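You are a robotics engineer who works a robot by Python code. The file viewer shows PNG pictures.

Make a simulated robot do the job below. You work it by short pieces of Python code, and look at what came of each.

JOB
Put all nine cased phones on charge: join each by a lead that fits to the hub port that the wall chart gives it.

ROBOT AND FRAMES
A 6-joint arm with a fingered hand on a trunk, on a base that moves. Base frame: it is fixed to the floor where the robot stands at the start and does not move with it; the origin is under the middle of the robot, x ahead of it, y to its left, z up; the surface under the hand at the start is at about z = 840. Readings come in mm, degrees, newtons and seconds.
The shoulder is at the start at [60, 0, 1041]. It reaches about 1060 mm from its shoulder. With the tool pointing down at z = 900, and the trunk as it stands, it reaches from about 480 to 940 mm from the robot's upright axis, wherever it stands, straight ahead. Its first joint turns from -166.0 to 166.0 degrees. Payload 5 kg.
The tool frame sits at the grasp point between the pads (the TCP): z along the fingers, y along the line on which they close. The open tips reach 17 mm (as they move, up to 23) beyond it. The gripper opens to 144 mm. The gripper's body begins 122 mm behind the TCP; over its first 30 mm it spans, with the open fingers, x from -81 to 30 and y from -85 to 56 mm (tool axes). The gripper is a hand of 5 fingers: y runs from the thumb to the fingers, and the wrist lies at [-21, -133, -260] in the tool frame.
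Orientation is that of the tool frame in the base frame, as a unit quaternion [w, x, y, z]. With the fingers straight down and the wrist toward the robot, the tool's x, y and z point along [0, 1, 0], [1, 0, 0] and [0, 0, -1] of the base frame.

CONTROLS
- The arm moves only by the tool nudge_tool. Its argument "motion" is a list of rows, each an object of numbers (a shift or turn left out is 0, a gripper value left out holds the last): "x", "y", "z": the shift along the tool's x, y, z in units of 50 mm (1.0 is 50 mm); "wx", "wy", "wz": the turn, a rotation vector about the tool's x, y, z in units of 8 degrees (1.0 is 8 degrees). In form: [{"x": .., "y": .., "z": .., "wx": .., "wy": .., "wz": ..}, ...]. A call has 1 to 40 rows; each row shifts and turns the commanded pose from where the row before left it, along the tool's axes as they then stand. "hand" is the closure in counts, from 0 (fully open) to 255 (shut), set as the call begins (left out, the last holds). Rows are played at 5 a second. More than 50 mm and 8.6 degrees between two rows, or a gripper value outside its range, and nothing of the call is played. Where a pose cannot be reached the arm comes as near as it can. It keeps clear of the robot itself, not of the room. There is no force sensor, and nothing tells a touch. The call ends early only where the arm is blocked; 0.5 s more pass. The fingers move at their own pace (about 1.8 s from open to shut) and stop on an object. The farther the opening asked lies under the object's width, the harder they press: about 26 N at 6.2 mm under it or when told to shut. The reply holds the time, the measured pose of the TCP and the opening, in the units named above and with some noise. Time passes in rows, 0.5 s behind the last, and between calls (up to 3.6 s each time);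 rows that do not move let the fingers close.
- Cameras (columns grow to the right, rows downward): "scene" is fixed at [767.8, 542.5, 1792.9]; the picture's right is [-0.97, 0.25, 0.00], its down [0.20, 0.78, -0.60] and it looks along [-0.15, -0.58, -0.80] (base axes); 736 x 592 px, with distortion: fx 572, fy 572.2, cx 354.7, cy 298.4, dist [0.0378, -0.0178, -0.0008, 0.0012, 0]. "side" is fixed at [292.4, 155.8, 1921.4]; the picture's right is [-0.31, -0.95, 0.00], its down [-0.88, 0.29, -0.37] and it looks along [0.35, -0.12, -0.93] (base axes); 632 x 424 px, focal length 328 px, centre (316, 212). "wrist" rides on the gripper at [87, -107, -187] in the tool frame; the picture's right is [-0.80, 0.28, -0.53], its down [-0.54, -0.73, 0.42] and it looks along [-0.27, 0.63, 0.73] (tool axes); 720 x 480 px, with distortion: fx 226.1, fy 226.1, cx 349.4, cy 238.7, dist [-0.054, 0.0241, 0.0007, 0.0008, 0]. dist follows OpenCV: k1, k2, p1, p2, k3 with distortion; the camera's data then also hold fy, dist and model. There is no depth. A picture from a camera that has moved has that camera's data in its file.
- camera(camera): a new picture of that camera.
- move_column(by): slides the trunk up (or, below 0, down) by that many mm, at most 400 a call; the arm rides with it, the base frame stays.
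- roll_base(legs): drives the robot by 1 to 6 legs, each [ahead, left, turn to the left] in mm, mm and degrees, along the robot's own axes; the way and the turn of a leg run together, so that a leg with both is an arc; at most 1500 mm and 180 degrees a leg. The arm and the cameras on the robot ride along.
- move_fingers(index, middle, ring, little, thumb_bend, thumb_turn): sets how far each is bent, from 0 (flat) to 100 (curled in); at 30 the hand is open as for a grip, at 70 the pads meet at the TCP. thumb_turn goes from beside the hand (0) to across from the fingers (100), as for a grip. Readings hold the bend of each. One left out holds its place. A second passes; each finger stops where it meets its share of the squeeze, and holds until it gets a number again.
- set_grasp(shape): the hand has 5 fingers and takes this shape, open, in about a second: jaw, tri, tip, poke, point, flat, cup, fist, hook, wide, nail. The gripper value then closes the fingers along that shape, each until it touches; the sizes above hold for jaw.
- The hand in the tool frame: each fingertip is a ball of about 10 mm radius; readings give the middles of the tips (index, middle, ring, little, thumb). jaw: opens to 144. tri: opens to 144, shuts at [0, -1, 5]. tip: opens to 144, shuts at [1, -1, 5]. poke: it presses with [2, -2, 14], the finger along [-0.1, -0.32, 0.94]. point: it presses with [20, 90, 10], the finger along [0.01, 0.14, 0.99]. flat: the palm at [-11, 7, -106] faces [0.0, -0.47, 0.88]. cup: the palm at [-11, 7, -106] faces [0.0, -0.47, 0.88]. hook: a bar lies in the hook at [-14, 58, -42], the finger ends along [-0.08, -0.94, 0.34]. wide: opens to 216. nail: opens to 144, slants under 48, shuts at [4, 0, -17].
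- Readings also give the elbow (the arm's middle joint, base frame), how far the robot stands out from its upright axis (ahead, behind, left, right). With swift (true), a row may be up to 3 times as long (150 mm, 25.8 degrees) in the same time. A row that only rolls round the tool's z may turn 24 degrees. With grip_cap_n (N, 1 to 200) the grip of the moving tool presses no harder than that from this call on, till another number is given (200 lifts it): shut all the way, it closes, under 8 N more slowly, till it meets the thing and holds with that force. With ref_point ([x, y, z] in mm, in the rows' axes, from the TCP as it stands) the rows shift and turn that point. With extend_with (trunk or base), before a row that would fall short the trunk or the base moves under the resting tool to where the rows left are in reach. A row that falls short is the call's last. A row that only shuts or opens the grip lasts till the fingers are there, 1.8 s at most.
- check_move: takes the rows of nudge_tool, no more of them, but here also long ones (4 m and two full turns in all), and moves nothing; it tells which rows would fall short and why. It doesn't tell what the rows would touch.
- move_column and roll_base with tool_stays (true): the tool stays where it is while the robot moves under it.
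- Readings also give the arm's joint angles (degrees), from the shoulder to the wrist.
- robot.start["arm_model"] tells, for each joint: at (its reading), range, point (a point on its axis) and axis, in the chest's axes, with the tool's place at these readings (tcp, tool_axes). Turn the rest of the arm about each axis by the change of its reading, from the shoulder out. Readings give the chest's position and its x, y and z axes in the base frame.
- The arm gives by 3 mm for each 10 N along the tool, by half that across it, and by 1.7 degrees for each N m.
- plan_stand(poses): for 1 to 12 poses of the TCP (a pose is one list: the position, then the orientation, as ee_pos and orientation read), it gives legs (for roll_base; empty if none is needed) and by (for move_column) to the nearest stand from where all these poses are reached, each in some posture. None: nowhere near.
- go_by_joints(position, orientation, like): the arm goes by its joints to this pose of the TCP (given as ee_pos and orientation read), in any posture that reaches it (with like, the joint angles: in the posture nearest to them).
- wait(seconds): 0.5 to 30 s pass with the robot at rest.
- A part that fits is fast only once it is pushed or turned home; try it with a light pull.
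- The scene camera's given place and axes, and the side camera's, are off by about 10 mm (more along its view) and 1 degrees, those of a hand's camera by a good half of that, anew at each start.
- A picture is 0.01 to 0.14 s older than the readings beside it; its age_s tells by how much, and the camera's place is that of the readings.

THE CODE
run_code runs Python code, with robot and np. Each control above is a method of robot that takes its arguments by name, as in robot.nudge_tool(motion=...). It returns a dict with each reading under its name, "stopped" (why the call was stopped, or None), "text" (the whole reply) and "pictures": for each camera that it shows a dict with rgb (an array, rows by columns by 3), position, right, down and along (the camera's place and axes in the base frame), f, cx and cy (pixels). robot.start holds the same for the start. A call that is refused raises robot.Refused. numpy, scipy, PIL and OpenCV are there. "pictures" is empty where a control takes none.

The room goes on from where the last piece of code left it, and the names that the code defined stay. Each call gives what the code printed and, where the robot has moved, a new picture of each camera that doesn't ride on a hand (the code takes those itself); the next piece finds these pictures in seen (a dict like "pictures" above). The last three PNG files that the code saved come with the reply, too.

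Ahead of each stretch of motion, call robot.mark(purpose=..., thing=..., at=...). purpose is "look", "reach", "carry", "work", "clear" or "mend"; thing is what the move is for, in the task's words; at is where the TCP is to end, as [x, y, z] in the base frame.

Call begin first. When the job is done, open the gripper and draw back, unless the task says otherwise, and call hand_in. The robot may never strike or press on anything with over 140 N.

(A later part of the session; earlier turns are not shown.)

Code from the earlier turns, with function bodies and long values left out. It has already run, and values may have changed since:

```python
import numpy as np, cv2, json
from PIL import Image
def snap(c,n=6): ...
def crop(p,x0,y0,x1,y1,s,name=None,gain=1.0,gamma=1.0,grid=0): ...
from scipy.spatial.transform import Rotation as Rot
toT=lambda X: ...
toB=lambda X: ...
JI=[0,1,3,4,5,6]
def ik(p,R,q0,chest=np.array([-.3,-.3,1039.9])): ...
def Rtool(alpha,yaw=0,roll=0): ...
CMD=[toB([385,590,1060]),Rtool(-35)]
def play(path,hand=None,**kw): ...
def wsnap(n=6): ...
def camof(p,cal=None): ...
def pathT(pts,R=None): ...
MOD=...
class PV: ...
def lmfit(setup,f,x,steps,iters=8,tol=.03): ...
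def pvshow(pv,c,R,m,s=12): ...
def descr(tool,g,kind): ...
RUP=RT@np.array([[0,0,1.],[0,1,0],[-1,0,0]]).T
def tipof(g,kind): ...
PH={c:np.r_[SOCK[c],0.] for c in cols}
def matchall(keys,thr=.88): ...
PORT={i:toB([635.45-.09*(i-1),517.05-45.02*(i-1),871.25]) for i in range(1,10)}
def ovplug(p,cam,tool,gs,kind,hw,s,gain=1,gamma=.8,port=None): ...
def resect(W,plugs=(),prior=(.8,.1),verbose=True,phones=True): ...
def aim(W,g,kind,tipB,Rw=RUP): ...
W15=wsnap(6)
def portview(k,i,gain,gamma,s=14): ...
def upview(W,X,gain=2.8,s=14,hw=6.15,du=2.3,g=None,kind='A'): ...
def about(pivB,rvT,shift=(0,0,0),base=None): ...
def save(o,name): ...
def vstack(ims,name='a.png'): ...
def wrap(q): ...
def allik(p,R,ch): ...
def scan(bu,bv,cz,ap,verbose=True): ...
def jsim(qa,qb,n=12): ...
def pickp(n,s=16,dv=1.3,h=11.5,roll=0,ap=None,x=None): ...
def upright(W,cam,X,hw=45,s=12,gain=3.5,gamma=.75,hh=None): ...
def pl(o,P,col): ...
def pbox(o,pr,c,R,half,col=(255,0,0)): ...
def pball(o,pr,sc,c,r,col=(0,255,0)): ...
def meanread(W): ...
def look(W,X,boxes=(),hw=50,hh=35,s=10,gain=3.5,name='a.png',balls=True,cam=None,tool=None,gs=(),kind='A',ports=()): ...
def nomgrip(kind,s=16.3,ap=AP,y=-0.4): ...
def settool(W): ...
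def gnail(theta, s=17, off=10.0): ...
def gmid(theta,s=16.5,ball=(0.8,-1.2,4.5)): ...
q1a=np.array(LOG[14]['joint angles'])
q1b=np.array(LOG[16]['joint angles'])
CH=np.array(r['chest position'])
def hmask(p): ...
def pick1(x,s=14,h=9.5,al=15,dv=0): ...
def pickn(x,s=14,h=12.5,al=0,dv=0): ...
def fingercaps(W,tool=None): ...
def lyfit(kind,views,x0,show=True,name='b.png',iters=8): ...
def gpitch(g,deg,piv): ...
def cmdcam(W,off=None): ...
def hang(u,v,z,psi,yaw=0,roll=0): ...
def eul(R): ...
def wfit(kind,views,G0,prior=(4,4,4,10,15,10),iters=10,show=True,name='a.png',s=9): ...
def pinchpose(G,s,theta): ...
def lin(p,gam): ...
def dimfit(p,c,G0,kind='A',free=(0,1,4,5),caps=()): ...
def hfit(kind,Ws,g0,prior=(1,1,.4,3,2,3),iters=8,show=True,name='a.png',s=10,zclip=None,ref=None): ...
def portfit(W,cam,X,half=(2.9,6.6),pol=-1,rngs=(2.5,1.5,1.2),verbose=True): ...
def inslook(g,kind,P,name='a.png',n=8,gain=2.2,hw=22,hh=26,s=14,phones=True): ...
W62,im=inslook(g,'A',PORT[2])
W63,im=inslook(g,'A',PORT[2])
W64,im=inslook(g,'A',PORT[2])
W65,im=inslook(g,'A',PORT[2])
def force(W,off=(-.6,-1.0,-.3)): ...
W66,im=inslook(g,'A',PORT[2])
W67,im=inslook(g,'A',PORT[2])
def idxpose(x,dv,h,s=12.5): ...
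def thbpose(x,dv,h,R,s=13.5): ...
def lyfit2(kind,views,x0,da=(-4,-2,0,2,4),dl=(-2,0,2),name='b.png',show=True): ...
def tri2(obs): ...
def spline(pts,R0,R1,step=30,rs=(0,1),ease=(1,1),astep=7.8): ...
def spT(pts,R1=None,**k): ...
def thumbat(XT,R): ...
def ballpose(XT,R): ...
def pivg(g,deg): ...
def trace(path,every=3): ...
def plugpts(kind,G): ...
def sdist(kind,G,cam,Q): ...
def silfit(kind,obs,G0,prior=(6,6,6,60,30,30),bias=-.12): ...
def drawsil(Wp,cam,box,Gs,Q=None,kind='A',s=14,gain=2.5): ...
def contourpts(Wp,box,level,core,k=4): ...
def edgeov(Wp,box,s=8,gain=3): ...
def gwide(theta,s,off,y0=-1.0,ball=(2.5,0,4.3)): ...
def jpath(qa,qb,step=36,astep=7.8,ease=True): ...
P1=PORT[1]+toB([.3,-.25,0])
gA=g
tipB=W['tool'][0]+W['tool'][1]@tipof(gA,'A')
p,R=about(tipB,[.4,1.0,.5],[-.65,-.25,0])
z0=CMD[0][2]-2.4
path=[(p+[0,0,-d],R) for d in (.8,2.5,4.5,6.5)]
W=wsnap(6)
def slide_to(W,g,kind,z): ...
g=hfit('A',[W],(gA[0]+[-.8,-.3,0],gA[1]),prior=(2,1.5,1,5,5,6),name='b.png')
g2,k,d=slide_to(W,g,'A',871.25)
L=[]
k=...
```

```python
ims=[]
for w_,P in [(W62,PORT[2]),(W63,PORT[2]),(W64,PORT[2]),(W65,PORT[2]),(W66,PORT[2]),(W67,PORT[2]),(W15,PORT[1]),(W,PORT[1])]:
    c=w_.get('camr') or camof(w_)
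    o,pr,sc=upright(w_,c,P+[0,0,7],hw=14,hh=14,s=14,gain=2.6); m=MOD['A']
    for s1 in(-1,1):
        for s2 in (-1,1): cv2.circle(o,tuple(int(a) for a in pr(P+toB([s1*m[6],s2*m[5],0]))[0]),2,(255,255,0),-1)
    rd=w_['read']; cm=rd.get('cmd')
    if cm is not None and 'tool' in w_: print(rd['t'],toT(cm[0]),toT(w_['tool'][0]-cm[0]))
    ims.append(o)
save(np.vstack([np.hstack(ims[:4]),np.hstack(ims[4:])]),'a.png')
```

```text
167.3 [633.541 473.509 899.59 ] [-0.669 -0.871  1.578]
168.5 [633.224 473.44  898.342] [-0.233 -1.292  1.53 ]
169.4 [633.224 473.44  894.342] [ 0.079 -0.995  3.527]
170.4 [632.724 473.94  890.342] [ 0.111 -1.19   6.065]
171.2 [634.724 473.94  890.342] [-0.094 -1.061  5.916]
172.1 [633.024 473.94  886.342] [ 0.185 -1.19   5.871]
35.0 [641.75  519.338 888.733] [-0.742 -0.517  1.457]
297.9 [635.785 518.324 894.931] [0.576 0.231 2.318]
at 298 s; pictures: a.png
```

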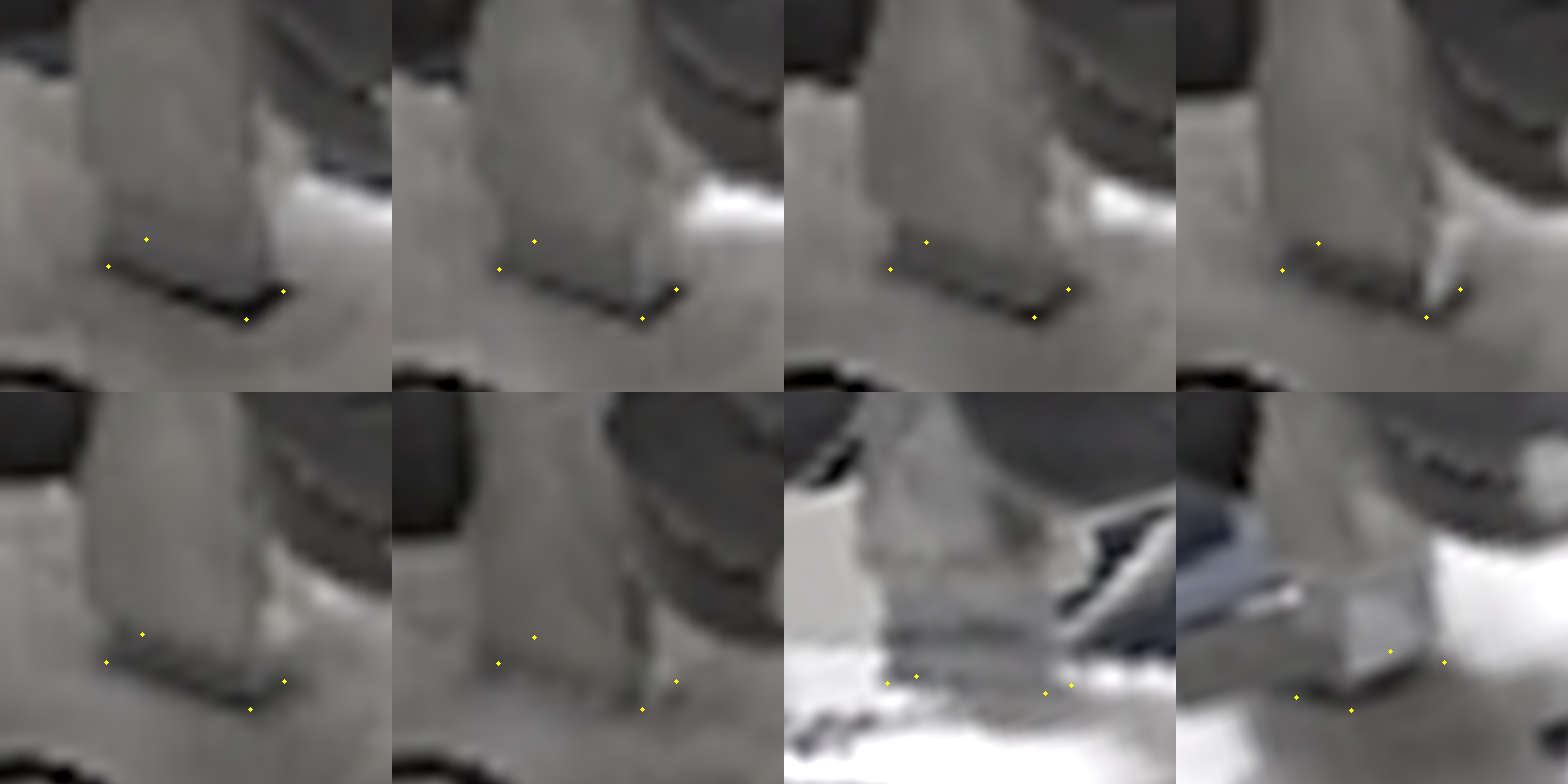

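```python
Wp=W
p,R=CMD; sh=toB([-1.3,2.3,0]); base=np.array([p[0],p[1],z0])
r=play([(base+[0,0,1.2]+sh*.3,R),(base+[0,0,1.2]+sh,R),(base+[0,0,-.2]+sh,R),(base+[0,0,-1.2]+sh,R)])
def strip(pairs,hw=14,s=16,gain=2.6,kind='A'):
    ims=[]
    for w_,P in pairs:
        c=w_.get('camr') or camof(w_); o,pr,sc=upright(w_,c,P+[0,0,7],hw=hw,hh=hw,s=s,gain=gain); m=MOD[kind]
        for s1 in(-1,1):
            for s2 in (-1,1): cv2.circle(o,tuple(int(a) for a in pr(P+toB([s1*m[6],s2*m[5],0]))[0]),2,(255,255,0),-1)
        ims.append(o)
    return np.hstack(ims)
W=wsnap(8); resect(W,[]); g=hfit('A',[W],g,prior=(1.5,.5,.5,4,4,5),name='b.png'); descr(W['tool'],g,'A')
save(strip([(Wp,P1),(W,P1)],s=24),'a.png')
```

```text
t 298.9 T [635.278 519.403 898.3  ] alpha 2.6 y [ 0.993  0.095 -0.071] w 3.8 stop None q [-9.2, 57.2, 0.0, 62.8, -86.4, 82.6, 22.3] chest [51.9, 203.0, 1101.9]
   n 4 cmd [634.485 520.624 897.814] meas-cmd [ 0.793 -1.221  0.486] rot [-0.102  0.001 -0.009] tips [1.8, 10.3, 5.2] [2.6, -11.9, 4.9]
resect n 9 4 cost 34/92 d [-0.08  -0.14  -1.696 -0.122  0.11  -0.013] tool [634.731 519.308 898.059] -cmd [ 0.246 -1.316  0.245] rot [-0.122 -0.055 -0.052]
hfit d [-0.317  0.073 -0.075 -0.249 -0.876 -0.62 ] cost 1.80 tip [20.108  1.112 16.839] balls [  0.1  -1.2 -10.6] [ 0.9 -2.8 11.6]
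   centre [634.335 518.643 892.716] tip [634.033 518.903 871.82 ] axis [  1.4  -1.2 100. ] wide [  1.2 100.    1.2]
at 299 s; pictures: scene, side, b.png, a.png
```

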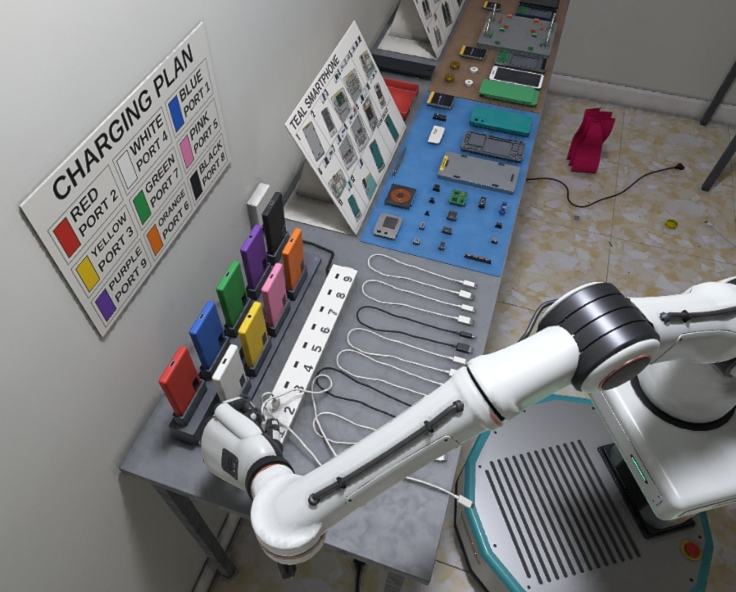

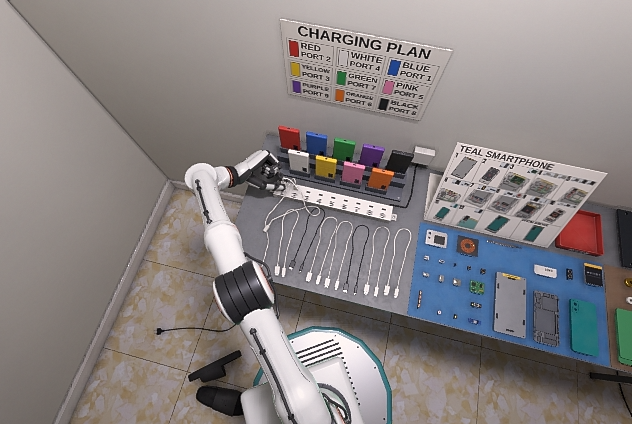

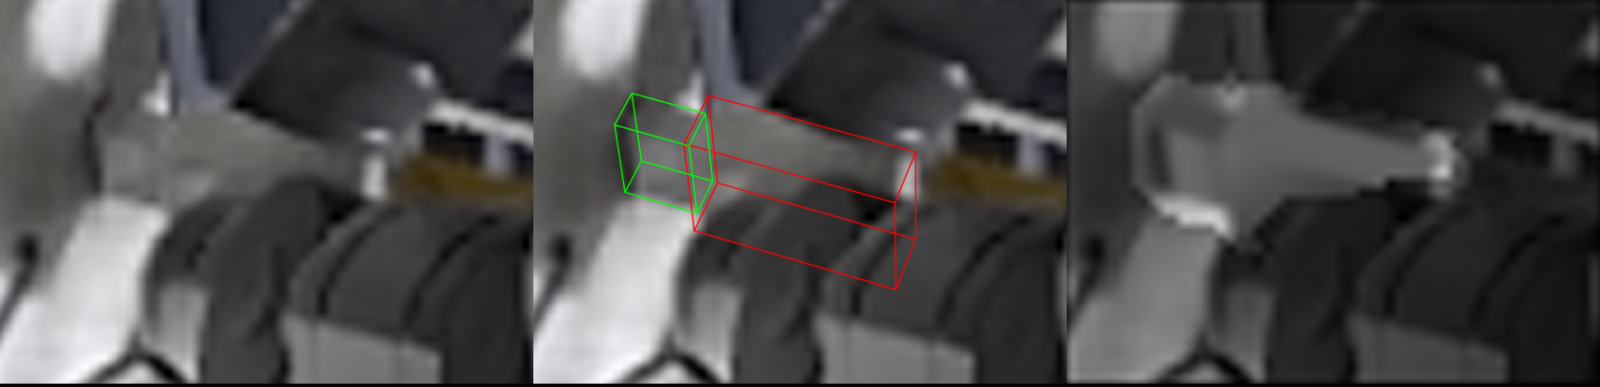

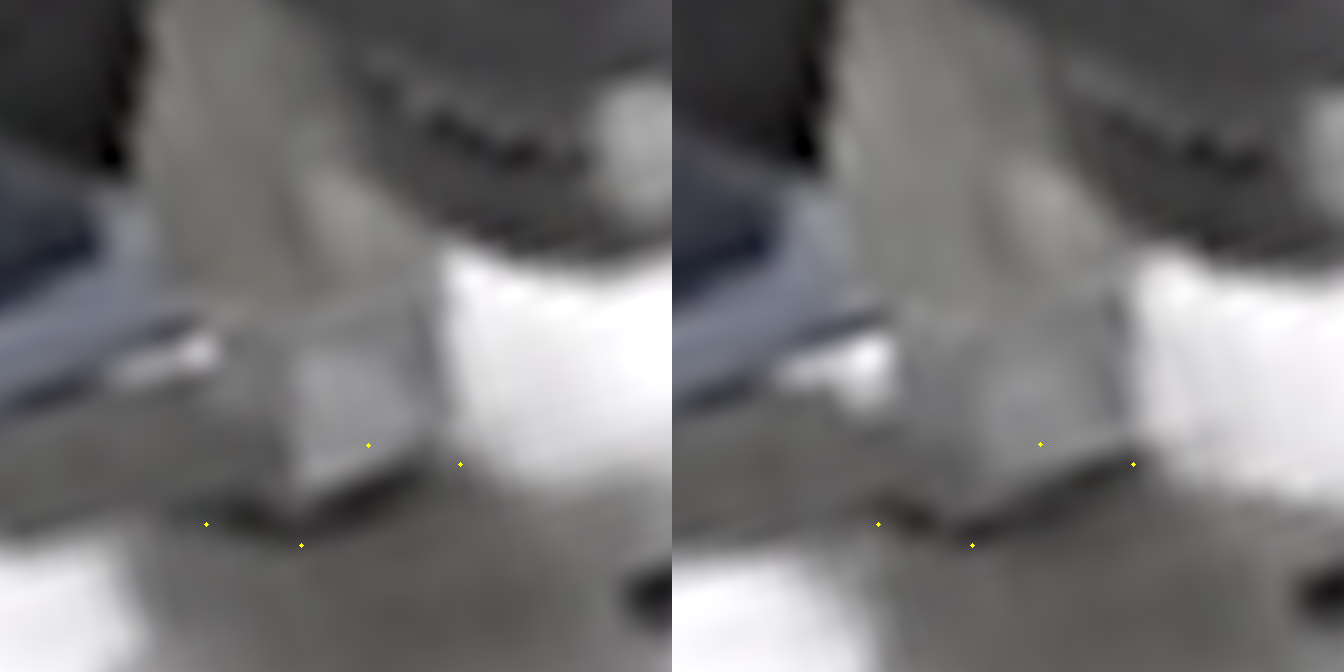

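```python
Wp=W
p,R=CMD; d=toB([-.55,.835,0])
r=play([(p+[0,0,-1.0],R)]+[(p+[0,0,-1.0]+d*k,R) for k in (.7,1.4,2.1)])
W=wsnap(8); resect(W,[]); g=hfit('A',[W],g,prior=(1.5,.5,.5,4,4,5),name='b.png'); descr(W['tool'],g,'A')
save(strip([(Wp,P1),(W,P1)],s=24),'a.png')
```

```text
t 300.2 T [635.491 520.731 895.7  ] alpha 2.6 y [ 0.993  0.095 -0.073] w 4.4 stop None q [-9.4, 57.5, 0.0, 62.5, -86.4, 82.7, 22.3] chest [51.8, 202.9, 1101.9]
   n 4 cmd [633.33  522.378 896.814] meas-cmd [ 2.16  -1.647 -1.114] rot [-0.238  0.069  0.024] tips [1.8, 10.3, 5.2] [2.9, -10.5, 3.5]
resect n 7 4 cost 28/87 d [-0.484  0.068 -0.275 -0.117  0.08   0.135] tool [634.062 520.613 896.293] -cmd [ 0.731 -1.765 -0.52 ] rot [-0.191 -0.036 -0.069]
hfit d [ 0.841  0.086 -0.103 -0.907 -1.127  2.139] cost 1.50 tip [18.953  1.495 16.876] balls [ -1.   -1.  -10.5] [ 0.8 -1.6 10.3]
   centre [633.781 520.017 891.791] tip [633.867 519.463 870.899] axis [ -0.4   2.6 100. ] wide [ 2.8 99.9 -2.6]
at 300 s; pictures: scene, side, b.png, a.png
```

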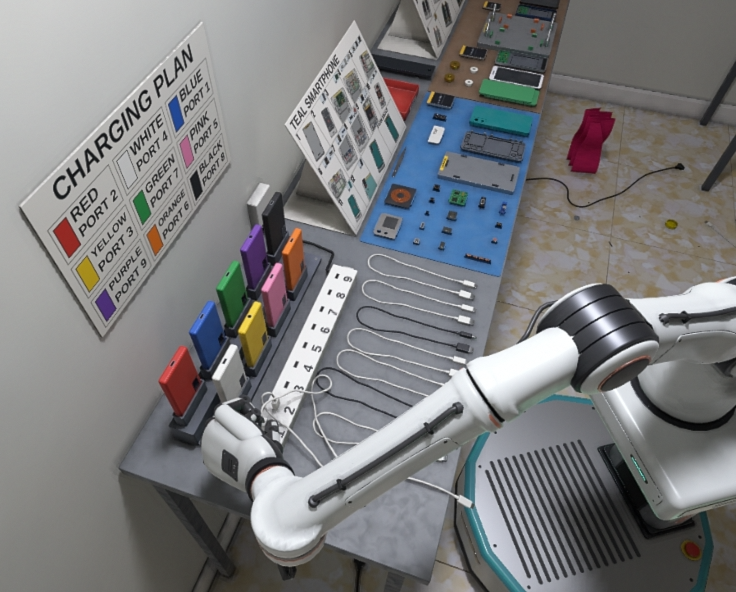

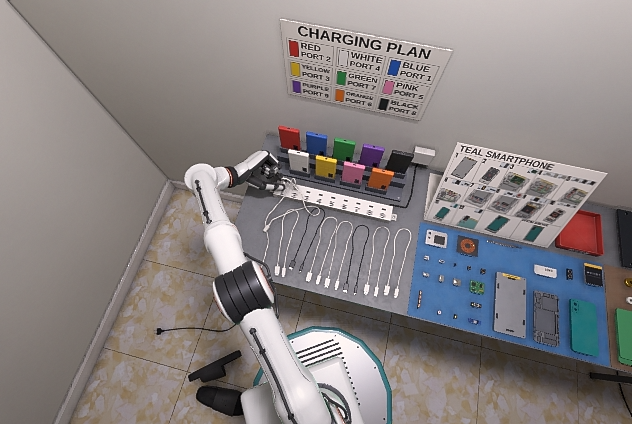

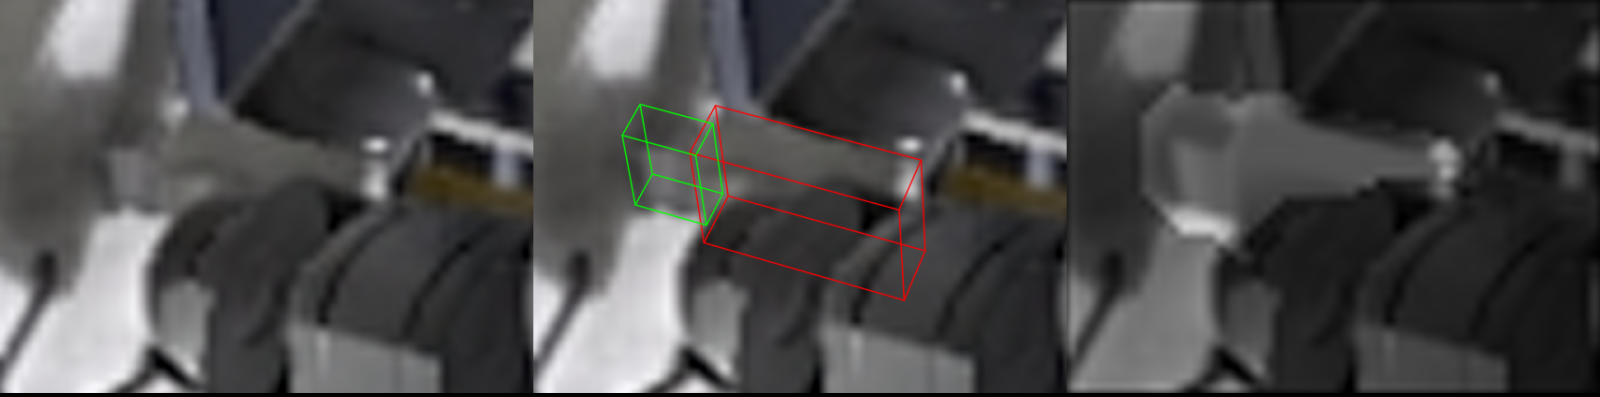

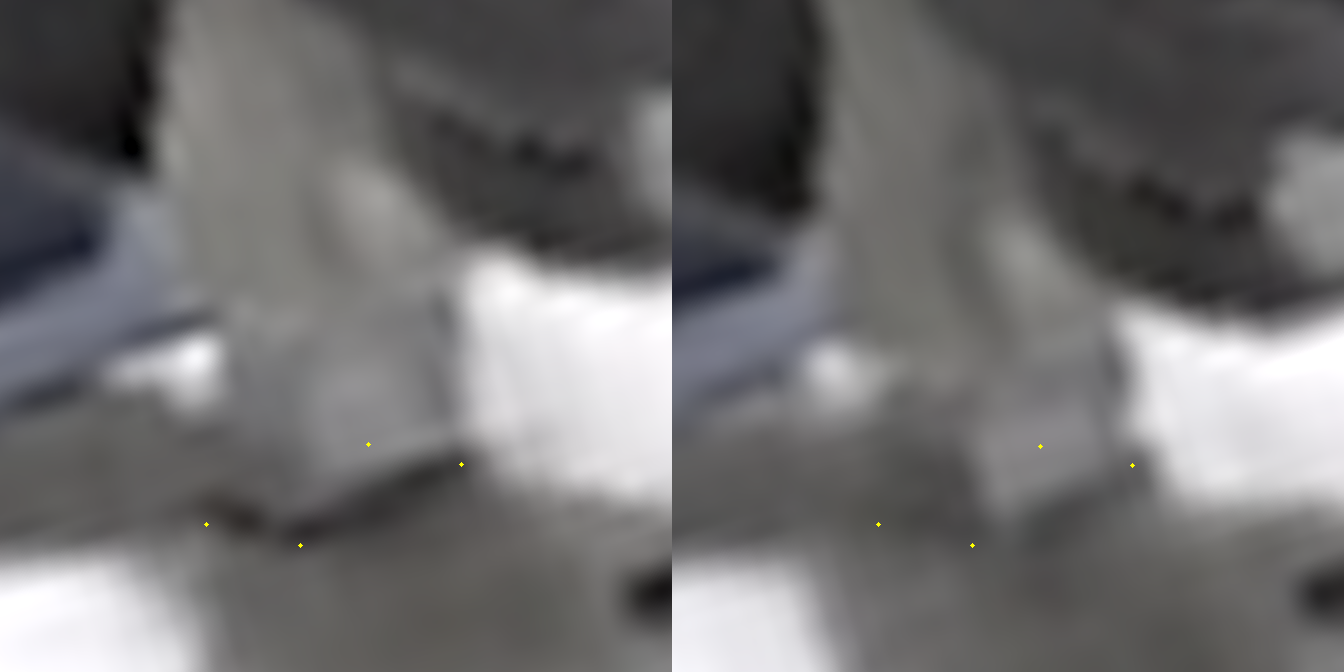

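```python
Wp=W
p,R=CMD
r=play([(p+toB([.45,-.4-.07*k,-k]),R) for k in (2.5,5.5,8.5,11,13,13)])
W=wsnap(6); resect(W,[]); descr(W['tool'],g,'A')
save(strip([(Wp,P1),(W,P1)],s=18,hw=20),'a.png')
```

```text
t 301.6 T [636.583 521.437 887.3  ] alpha 2.9 y [ 0.993  0.095 -0.066] w 4.3 stop None q [-9.4, 58.5, 0.0, 62.0, -86.7, 82.4, 23.1] chest [50.6, 203.3, 1101.8]
   n 6 cmd [633.78  521.068 883.814] meas-cmd [2.802 0.369 3.486] rot [-0.12  -0.273  0.014] tips [1.8, 10.3, 5.2] [2.9, -11.1, 3.7]
resect n 7 4 cost 47/91 d [ 0.557 -0.333 -0.178  0.055  0.135 -0.025] tool [635.531 520.221 887.772] -cmd [ 1.75  -0.847  3.958] rot [-0.262 -0.314  0.038]
   centre [635.273 519.619 883.269] tip [635.462 519.039 862.378] axis [ -0.9   2.8 100. ] wide [ 2.6 99.9 -2.7]
at 302 s; pictures: scene, side, a.png
```

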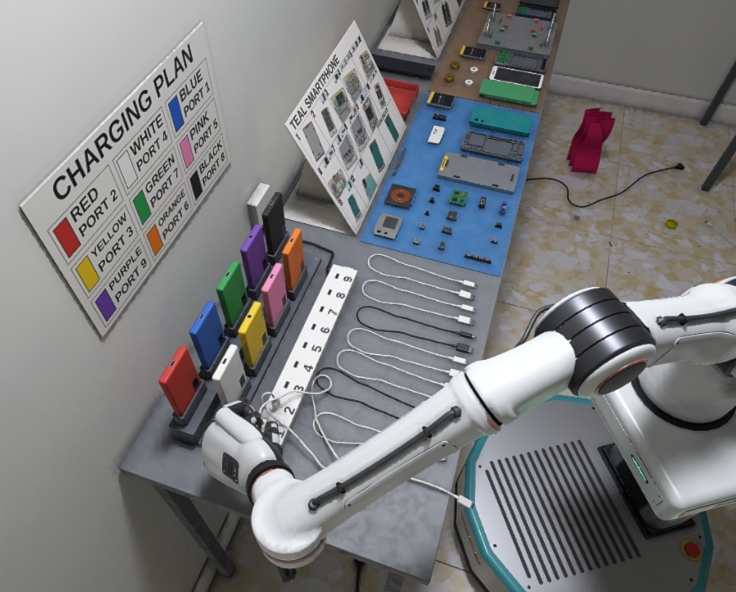

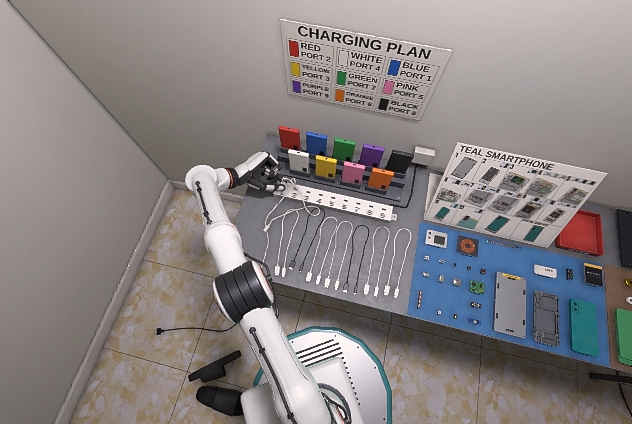

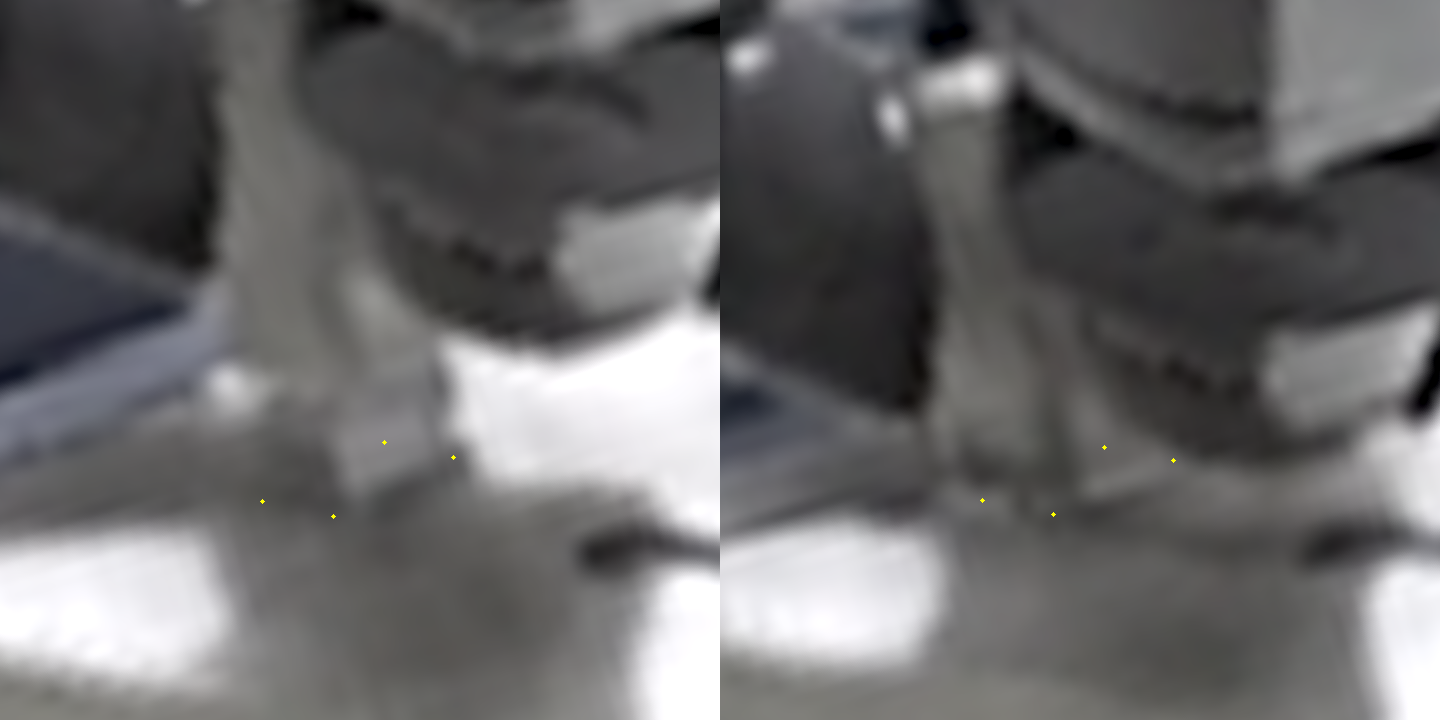

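```python
def seat(Wp,P,kind,gap0=0.5,name='b.png',s=12):
    m=MOD[kind]; c0=P+[0,0,m[0]+gap0]; G=lambda x:(c0+toB([x[0],x[1],x[2]]),Rot.from_rotvec(toB(np.radians([x[3],x[4],0]))).as_matrix()@RUP)
    pv=PV(Wp,Wp['camr'],*G(np.zeros(5)),m,caps=fingercaps(Wp) if Wp['read']['gripper_width']<60 else (),zclip=P[2])
    x,sd,cost=lmfit(lambda x:pv.setup(*G(x),m),lambda x:np.r_[pv.res(*G(x),m),np.tile(x/np.array([.3,.3,3,2,2])*.7,50)],np.zeros(5),[.2,.2,.2,1,1],8)
    pv.setup(*G(x),m); print('gap %.2f'%(gap0+x[2]),x,'cost %.2f'%cost); return pvshow(pv,*G(x),m,s)
vstack([seat(W,P1,'A',1.0),seat(W,P1,'A',0),seat(W67,PORT[2],'A',0.5),seat(W66,PORT[2],'A',3.5)],'b.png')
```

```text
gap 0.38 [ 0.269  0.164 -0.616 -0.062 -0.89 ] cost 1.33
gap 0.27 [ 0.225  0.223  0.272  0.3   -0.662] cost 1.29
gap 0.66 [ 0.019 -0.021  0.161  0.463  0.256] cost 0.76
gap 4.59 [ 0.048 -0.17   1.088  0.671  1.979] cost 1.08
at 302 s; pictures: b.png
```

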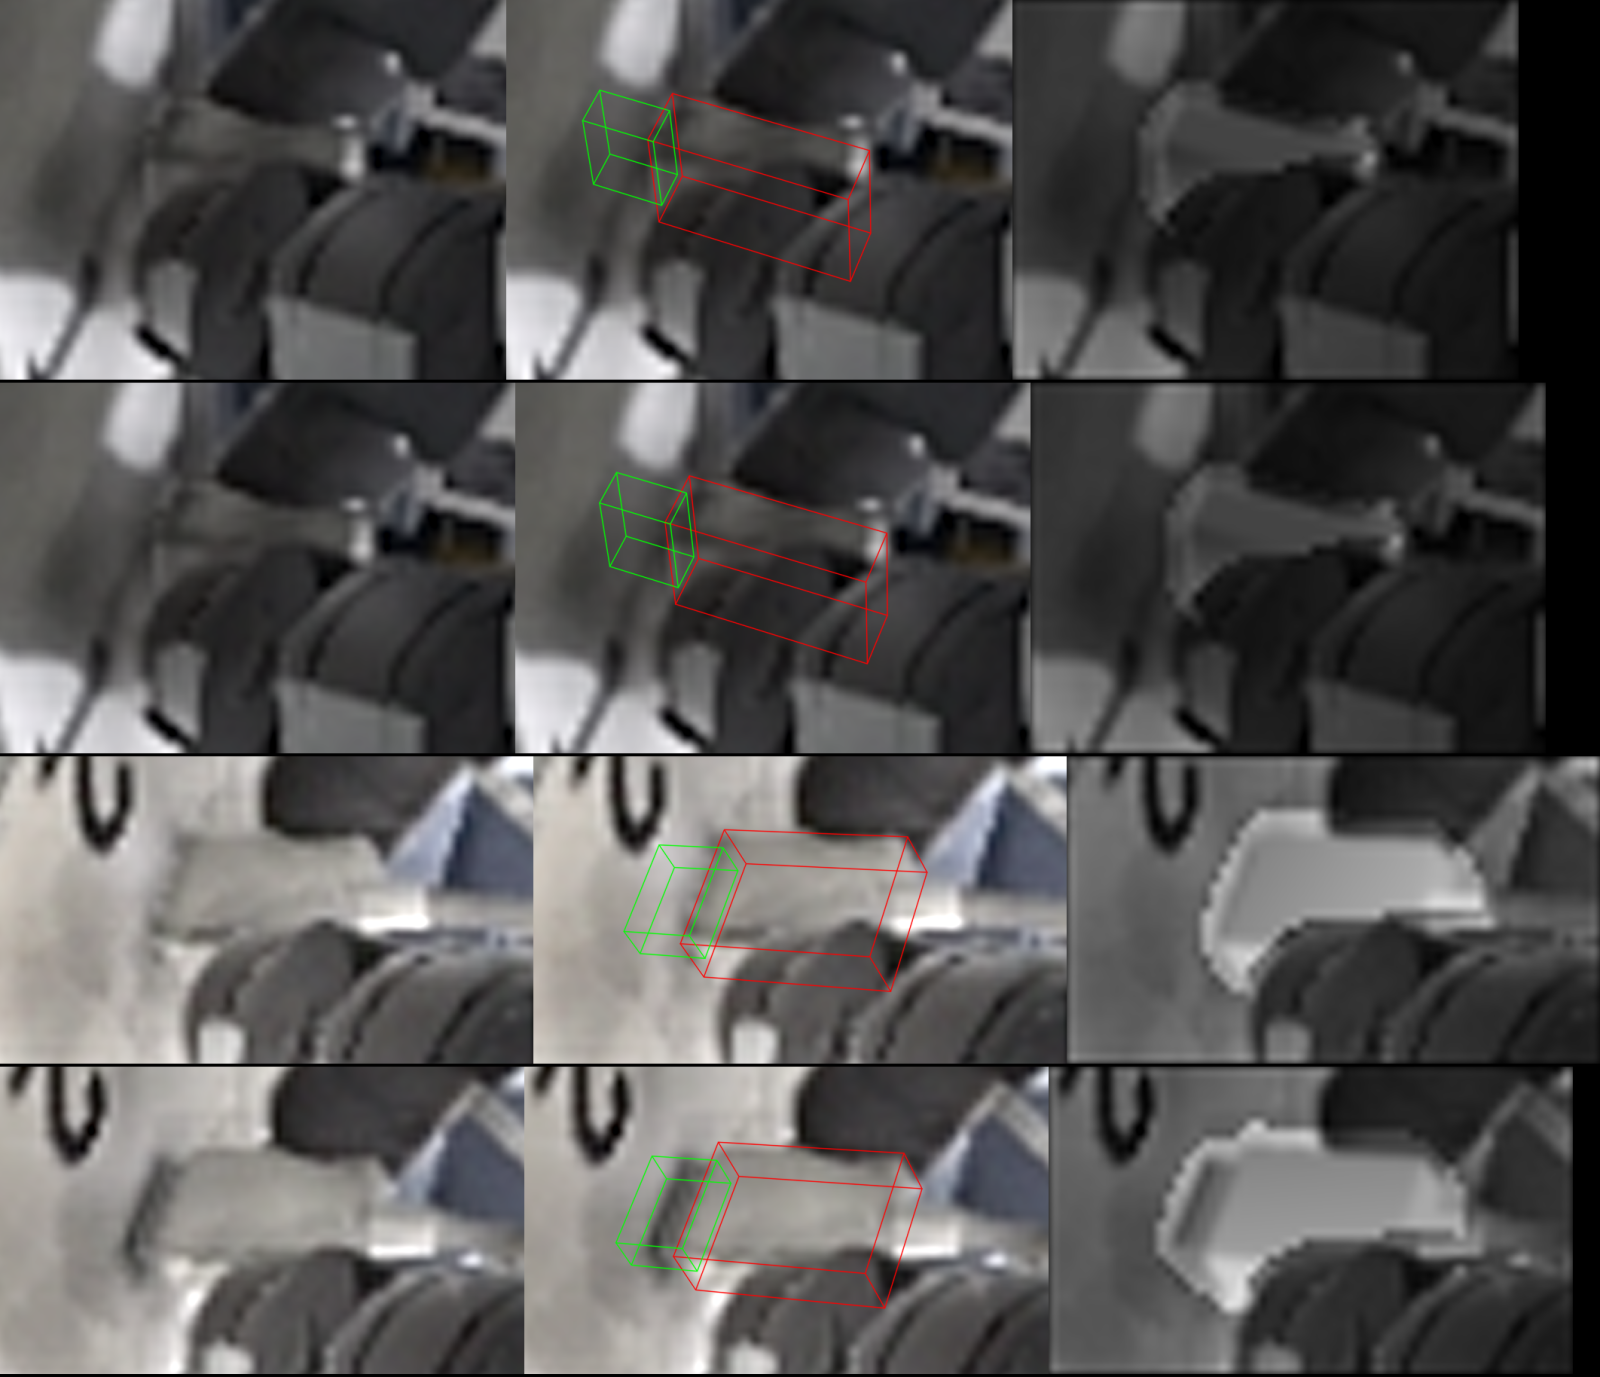

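```python
c=toT(CMD[0]); R=CMD[1]
r=play(pathT([[635.0,521.2,887.5],[635.3,521.4,891.6],[635.3,521.4,891.6]]))
W=wsnap(6); resect(W,[]); save(seat(W,P1,'A',1.0),'b.png')
```

```text
t 302.7 T [634.804 519.215 889.9  ] alpha 2.6 y [ 0.993  0.097 -0.073] w 3.9 stop None q [-9.2, 58.0, 0.0, 62.4, -86.4, 82.3, 22.8] chest [50.9, 203.0, 1101.8]
   n 3 cmd [635.3 521.4 891.6] meas-cmd [-0.496 -2.185 -1.7  ] rot [-0.214  0.112  0.112] tips [3.4, 10.3, 6.2] [3.9, -11.9, 4.4]
resect n 7 4 cost 32/87 d [-0.307 -0.557  0.44   0.047 -0.002  0.156] tool [635.517 519.451 890.106] -cmd [ 0.217 -1.949 -1.494] rot [-0.115 -0.013 -0.022]
gap 0.71 [ 0.253  0.202 -0.291 -0.265 -0.06 ] cost 1.44
at 303 s; pictures: scene, side
```

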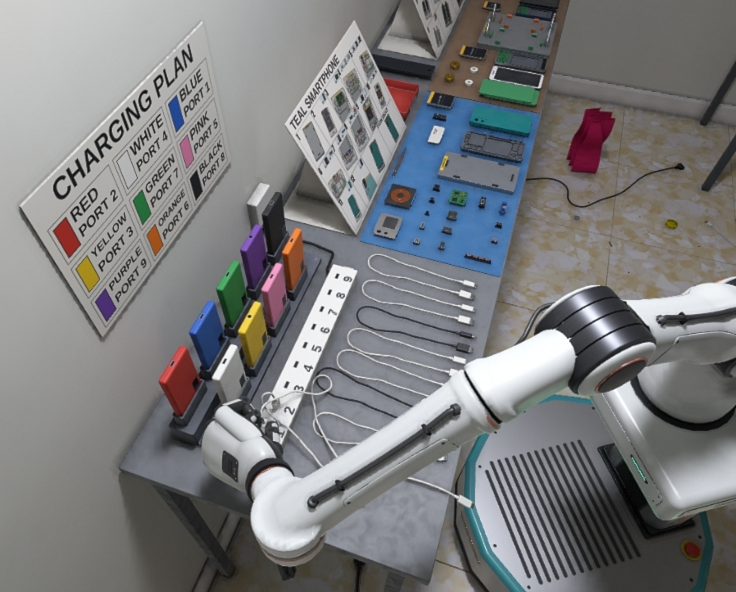

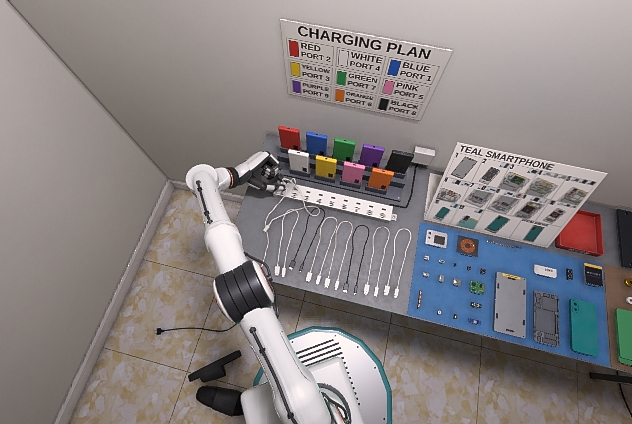

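```python
print(q1a,q1b)
def both(X,R):
    o=[]
    for sd in ([10,30,0,95,-95,-60,90],[10,30,0,95,85,60,-90]):
        q,e,s=ik(toB(X),R,np.array(sd,float),CH); o.append('%s s%.2f%s'%(q[JI].round().astype(int),s,' FAIL' if e>.5 else ''))
    return ' | '.join(o)
for v in (560,460,350,230,100): print('edge',v,both([288,v,835],Rtool(-18)))
for v in (427,337,247,157): print('hub',v,both([635,v,900],Rtool(35)))
for c in PH: print(c,both([PH[c][0],PH[c][1],PH[c][2]+25],Rtool(42)))
```

```text
[   7.1   30.7    0.   105.8 -106.2  -75.7  114.1] [ 11.2  15.6   0.  132.4  -8.9 -46.5 -45.4]
edge 560 [   7   27  120 -105  -57   90] s0.36 | [   7   27  120   45   57 -121] s0.37
edge 460 [  20   23  126 -110  -62   84] s0.40 | [  20   23  126   37   62 -130] s0.41
edge 350 [  35   22  128 -117  -68   79] s0.44 | [  35   22  128   26   68 -138] s0.45
edge 230 [  51   24  125 -125  -76   76] s0.45 | [  51   24  125   12   76 -147] s0.46
edge 100 [  66   30  114 -132  -86   74] s0.43 | [  66   30  114   -2   86 -156] s0.44
hub 427 [ 26  29 106 -89 -39  27] s0.22 | [  26   29  106   71   39 -173] s0.22
hub 337 [ 36  29 107 -92 -47  27] s0.27 | [  36   29  107   64   47 -178] s0.27
hub 247 [ 46  31 104 -95 -55  28] s0.31 | [  46   31  104   56   55 -181] s0.31
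hub 157 [ 55  34  98 -98 -63  30] s0.34 | [  55   34   98   47   63 -184] s0.34
red [  18   38   71 -117  -40   65] s0.22 | [  18   38   71   42   40 -135] s0.22
blue [  27   35   76 -110  -46   57] s0.25 | [  27   35   76   45   46 -147] s0.25
green [  35   34   77 -106  -54   53] s0.27 | [  35   34   77   45   54 -156] s0.28
purple [  44   36   75 -104  -63   51] s0.29 | [  44   36   75   42   63 -163] s0.29
black [  52   40   67 -102  -73   53] s0.27 | [  52   40   67   37   73 -168] s0.28
white [  22   29   91 -103  -37   45] s0.21 | [  22   29   91   58   37 -154] s0.21
yellow [  31   27   93 -100  -45   41] s0.25 | [  31   27   93   56   45 -163] s0.26
pink [ 40  27  92 -99 -54  39] s0.30 | [  40   27   92   52   54 -169] s0.30
orange [ 49  30  88 -99 -64  40] s0.32 | [  49   31   88   46   64 -175] s0.33
at 303 s; pictures: none, as the robot has not moved
```

```python
p,R=CMD; e1=p-R[:,2]*70+toB([-12,0,14])
robot.mark(purpose='clear',thing='lead 1 hub plug',at=e1.tolist())
r=play([(p+[0,0,-1.5],R)]*2,hand=212,grip_cap_n=26)
r=play(spline([CMD[0],p-R[:,2]*30,e1],R,R,step=20))
S=snap('scene',3); D=snap('side',4); W=wsnap(4); resect(W,[])
save(crop(D,235,165,345,295,9),'b.png'); save(crop(W,60,150,460,480,3.2,gain=1.8,gamma=.8),'c.png')
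save(np.hstack([seat(W,P1,'A',.5,s=10)]),'a.png')
```

```text
t 303.6 T [636.024 519.171 888.9  ] alpha 2.8 y [ 0.993  0.096 -0.07 ] w 15.0 stop None q [-9.2, 58.1, 0.0, 62.3, -86.4, 82.3, 22.8] chest [50.8, 203.0, 1101.8]
   n 2 cmd [635.3 521.4 890.1] meas-cmd [ 0.724 -2.229 -1.2  ] rot [-0.188 -0.068  0.09 ] tips [2.0, 17.5, 5.7] [3.6, -18.0, 4.1]
t 305.4 T [622.197 575.727 948.9  ] alpha 2.9 y [ 0.993  0.097 -0.069] w 25.3 stop None q [-13.2, 59.4, 0.0, 51.0, -86.6, 92.5, 11.6] chest [50.8, 203.2, 1101.8]
   n 6 cmd [621.283 575.598 949.856] meas-cmd [ 0.914  0.129 -0.956] rot [-0.027 -0.094  0.145] tips [1.0, 22.0, 5.6] [0.0, -23.9, 4.1]
resect n 12 4 cost 22/75 d [-0.398  0.784  0.336 -0.031  0.095  0.139] tool [622.154 574.4   949.399] -cmd [ 0.871 -1.198 -0.456] rot [-0.153 -0.075 -0.024]
gap -0.40 [ 0.057  0.111 -0.901  0.514  1.868] cost 2.48
at 305 s; pictures: scene, side, b.png, c.png, a.png
```

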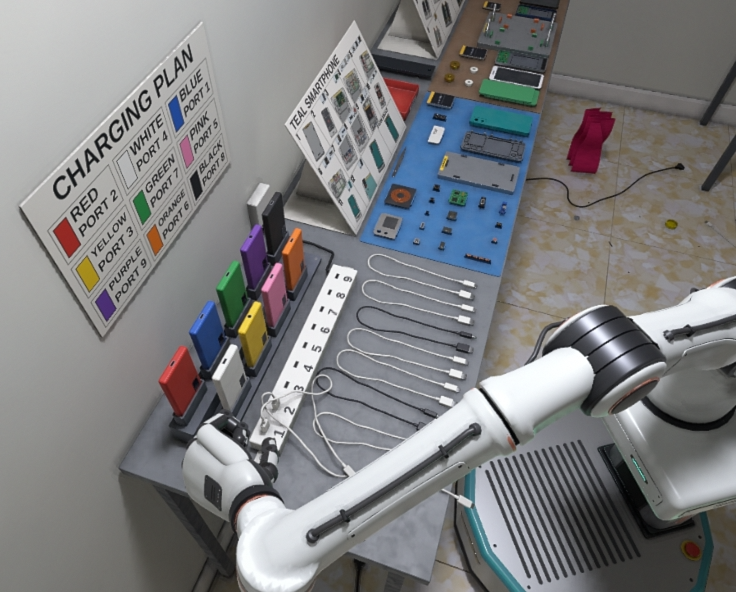

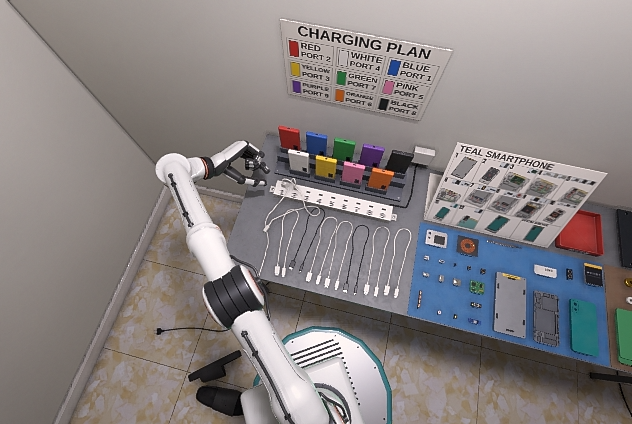

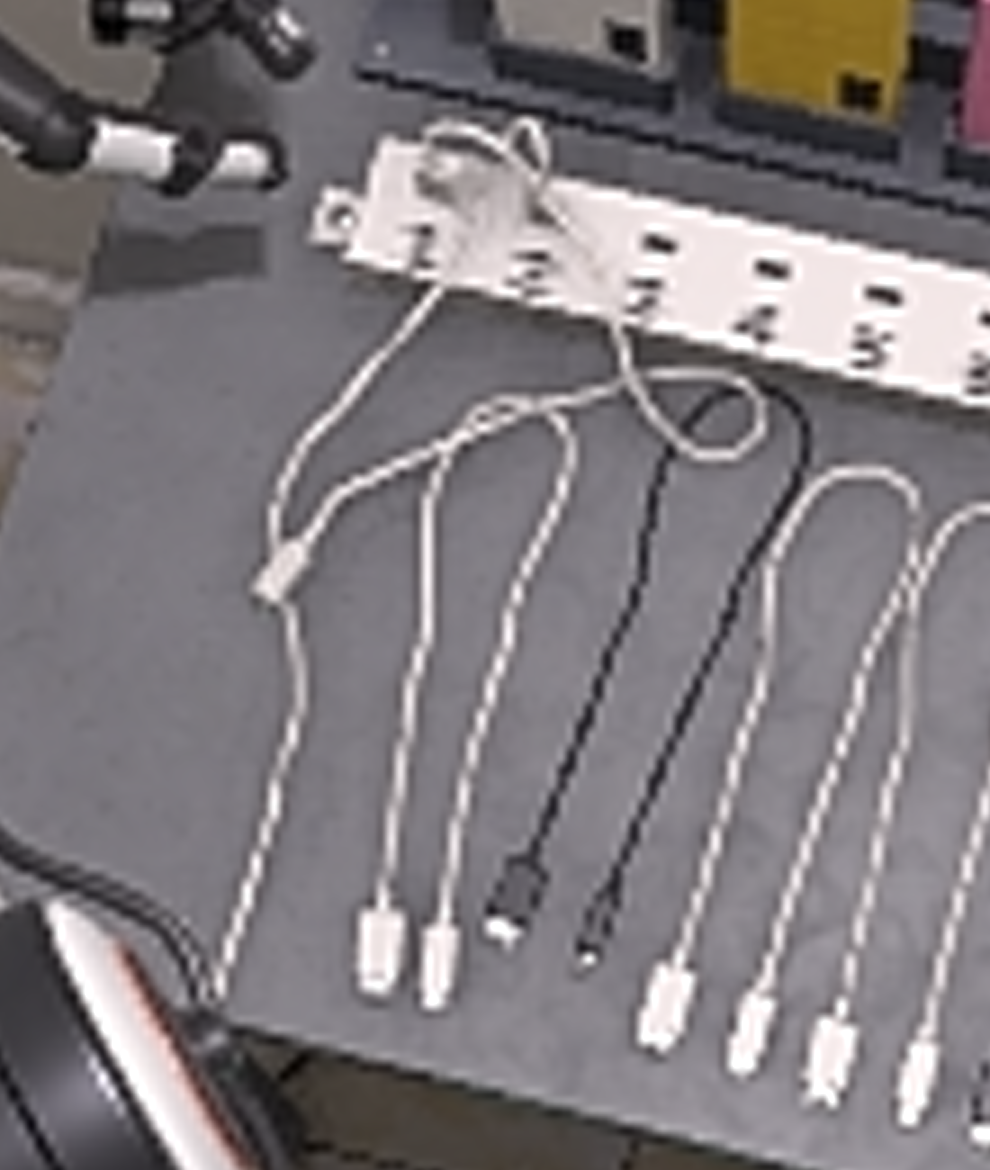

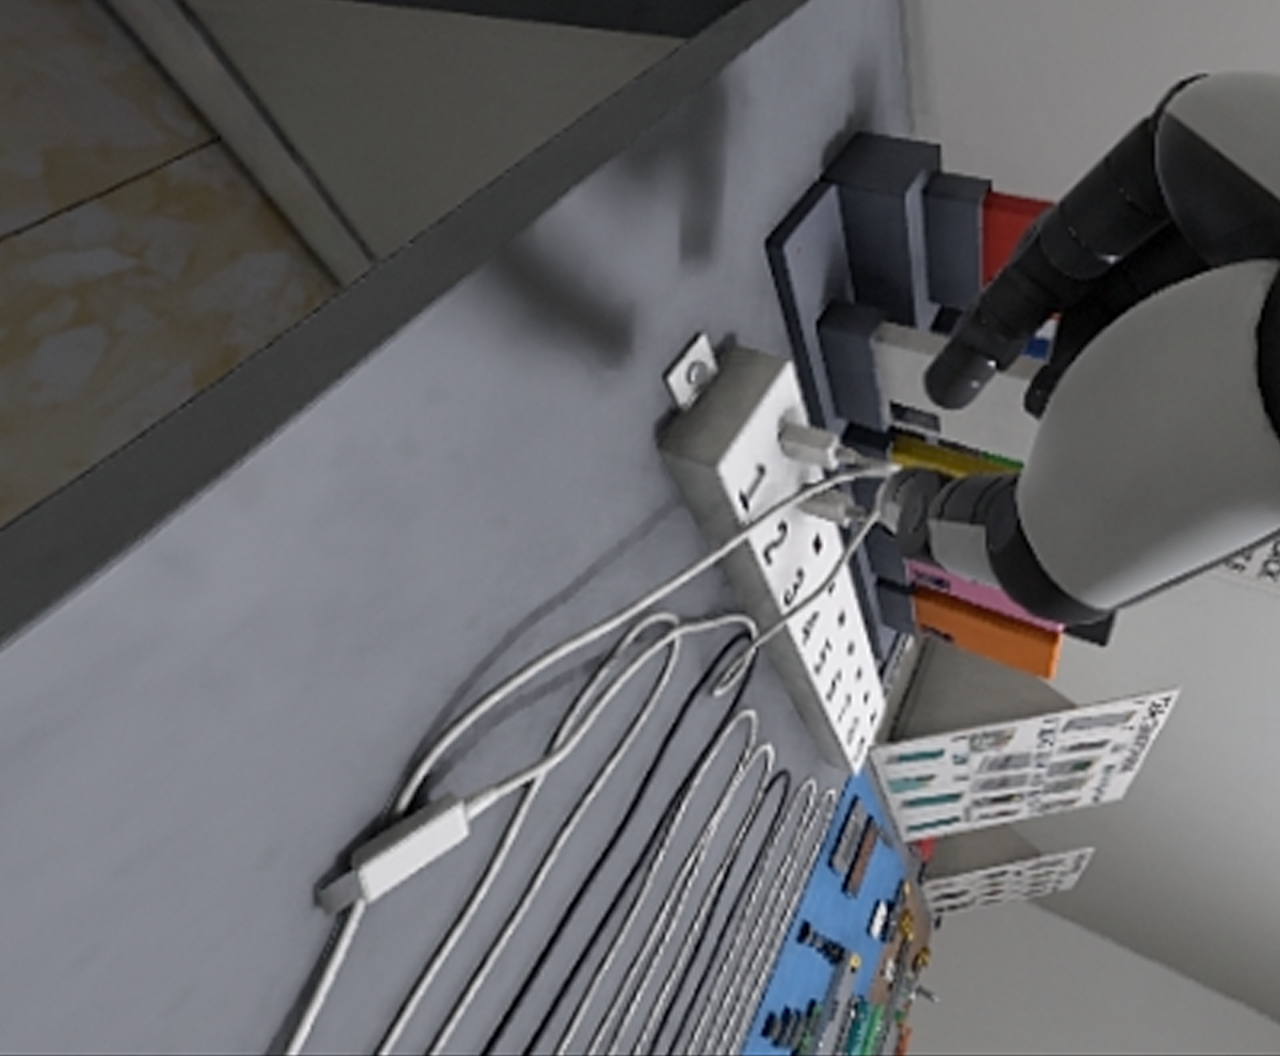

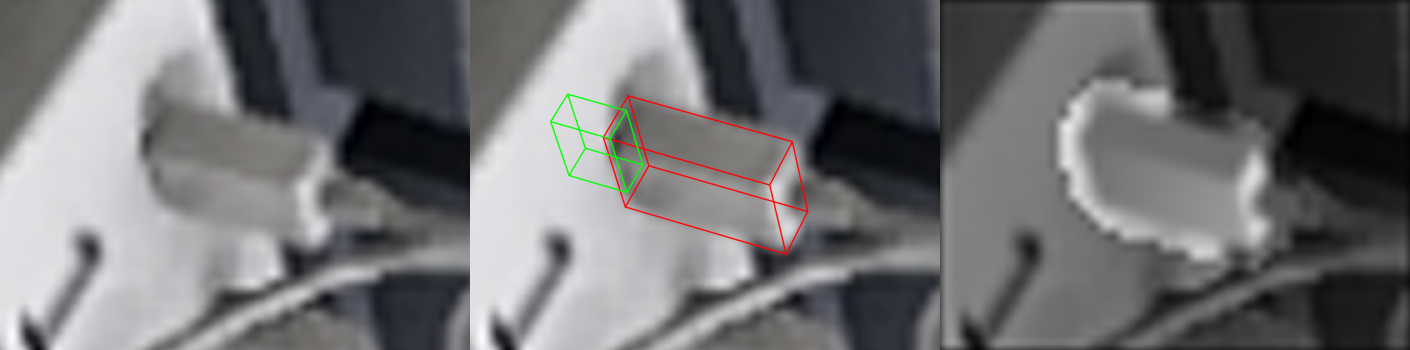

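```python
cs,cd=camof(S),camof(D)
a=crop(W,150,385,225,445,12,gain=1.8,gamma=.8,grid=10); b=crop(S,325,450,375,490,14,grid=10)
print(tri2([(W['camr'],(189,415.5)),(cs,(349,470.5)),(cd,(266.3,228))]))
X,_=tri2([(W['camr'],(189,415.5)),(cs,(349,470.5))])
best=[]
for ro in (0,20,-20):
    G=wfit('C',[(W,W['camr'])],hang(X[0],X[1],X[2],12,-25,ro),prior=(3,3,2,15,10,10),name='b.png',s=8); best.append((G,np.array(Image.open('b.png'))))
vstack([b_[1] for b_ in best],'b.png')
save(np.hstack([a,np.pad(b,((0,160),(0,0),(0,0)))]),'a.png')
```

```text
(array([476.243, 533.997, 851.572]), [array([ 1.5, -1.7]), array([0.9, 0.4]), array([-0. , -0.1])])
wfit C c [475.094 532.349 850.992] psi,yaw,roll [ 14.322 -27.276  19.962] cost 4.07 sd [0.061 0.203 0.157 0.229 0.243 0.424]
wfit C c [474.929 529.681 848.93 ] psi,yaw,roll [ 20.939 -23.641  23.241] cost 2.32 sd [0.053 0.273 0.087 0.117 0.11  0.313]
wfit C c [476.281 535.987 851.115] psi,yaw,roll [ 19.06  -26.959  -9.876] cost 1.91 sd [0.057 0.176 0.264 0.188 0.357 0.267]
at 305 s; pictures: b.png, a.png
```

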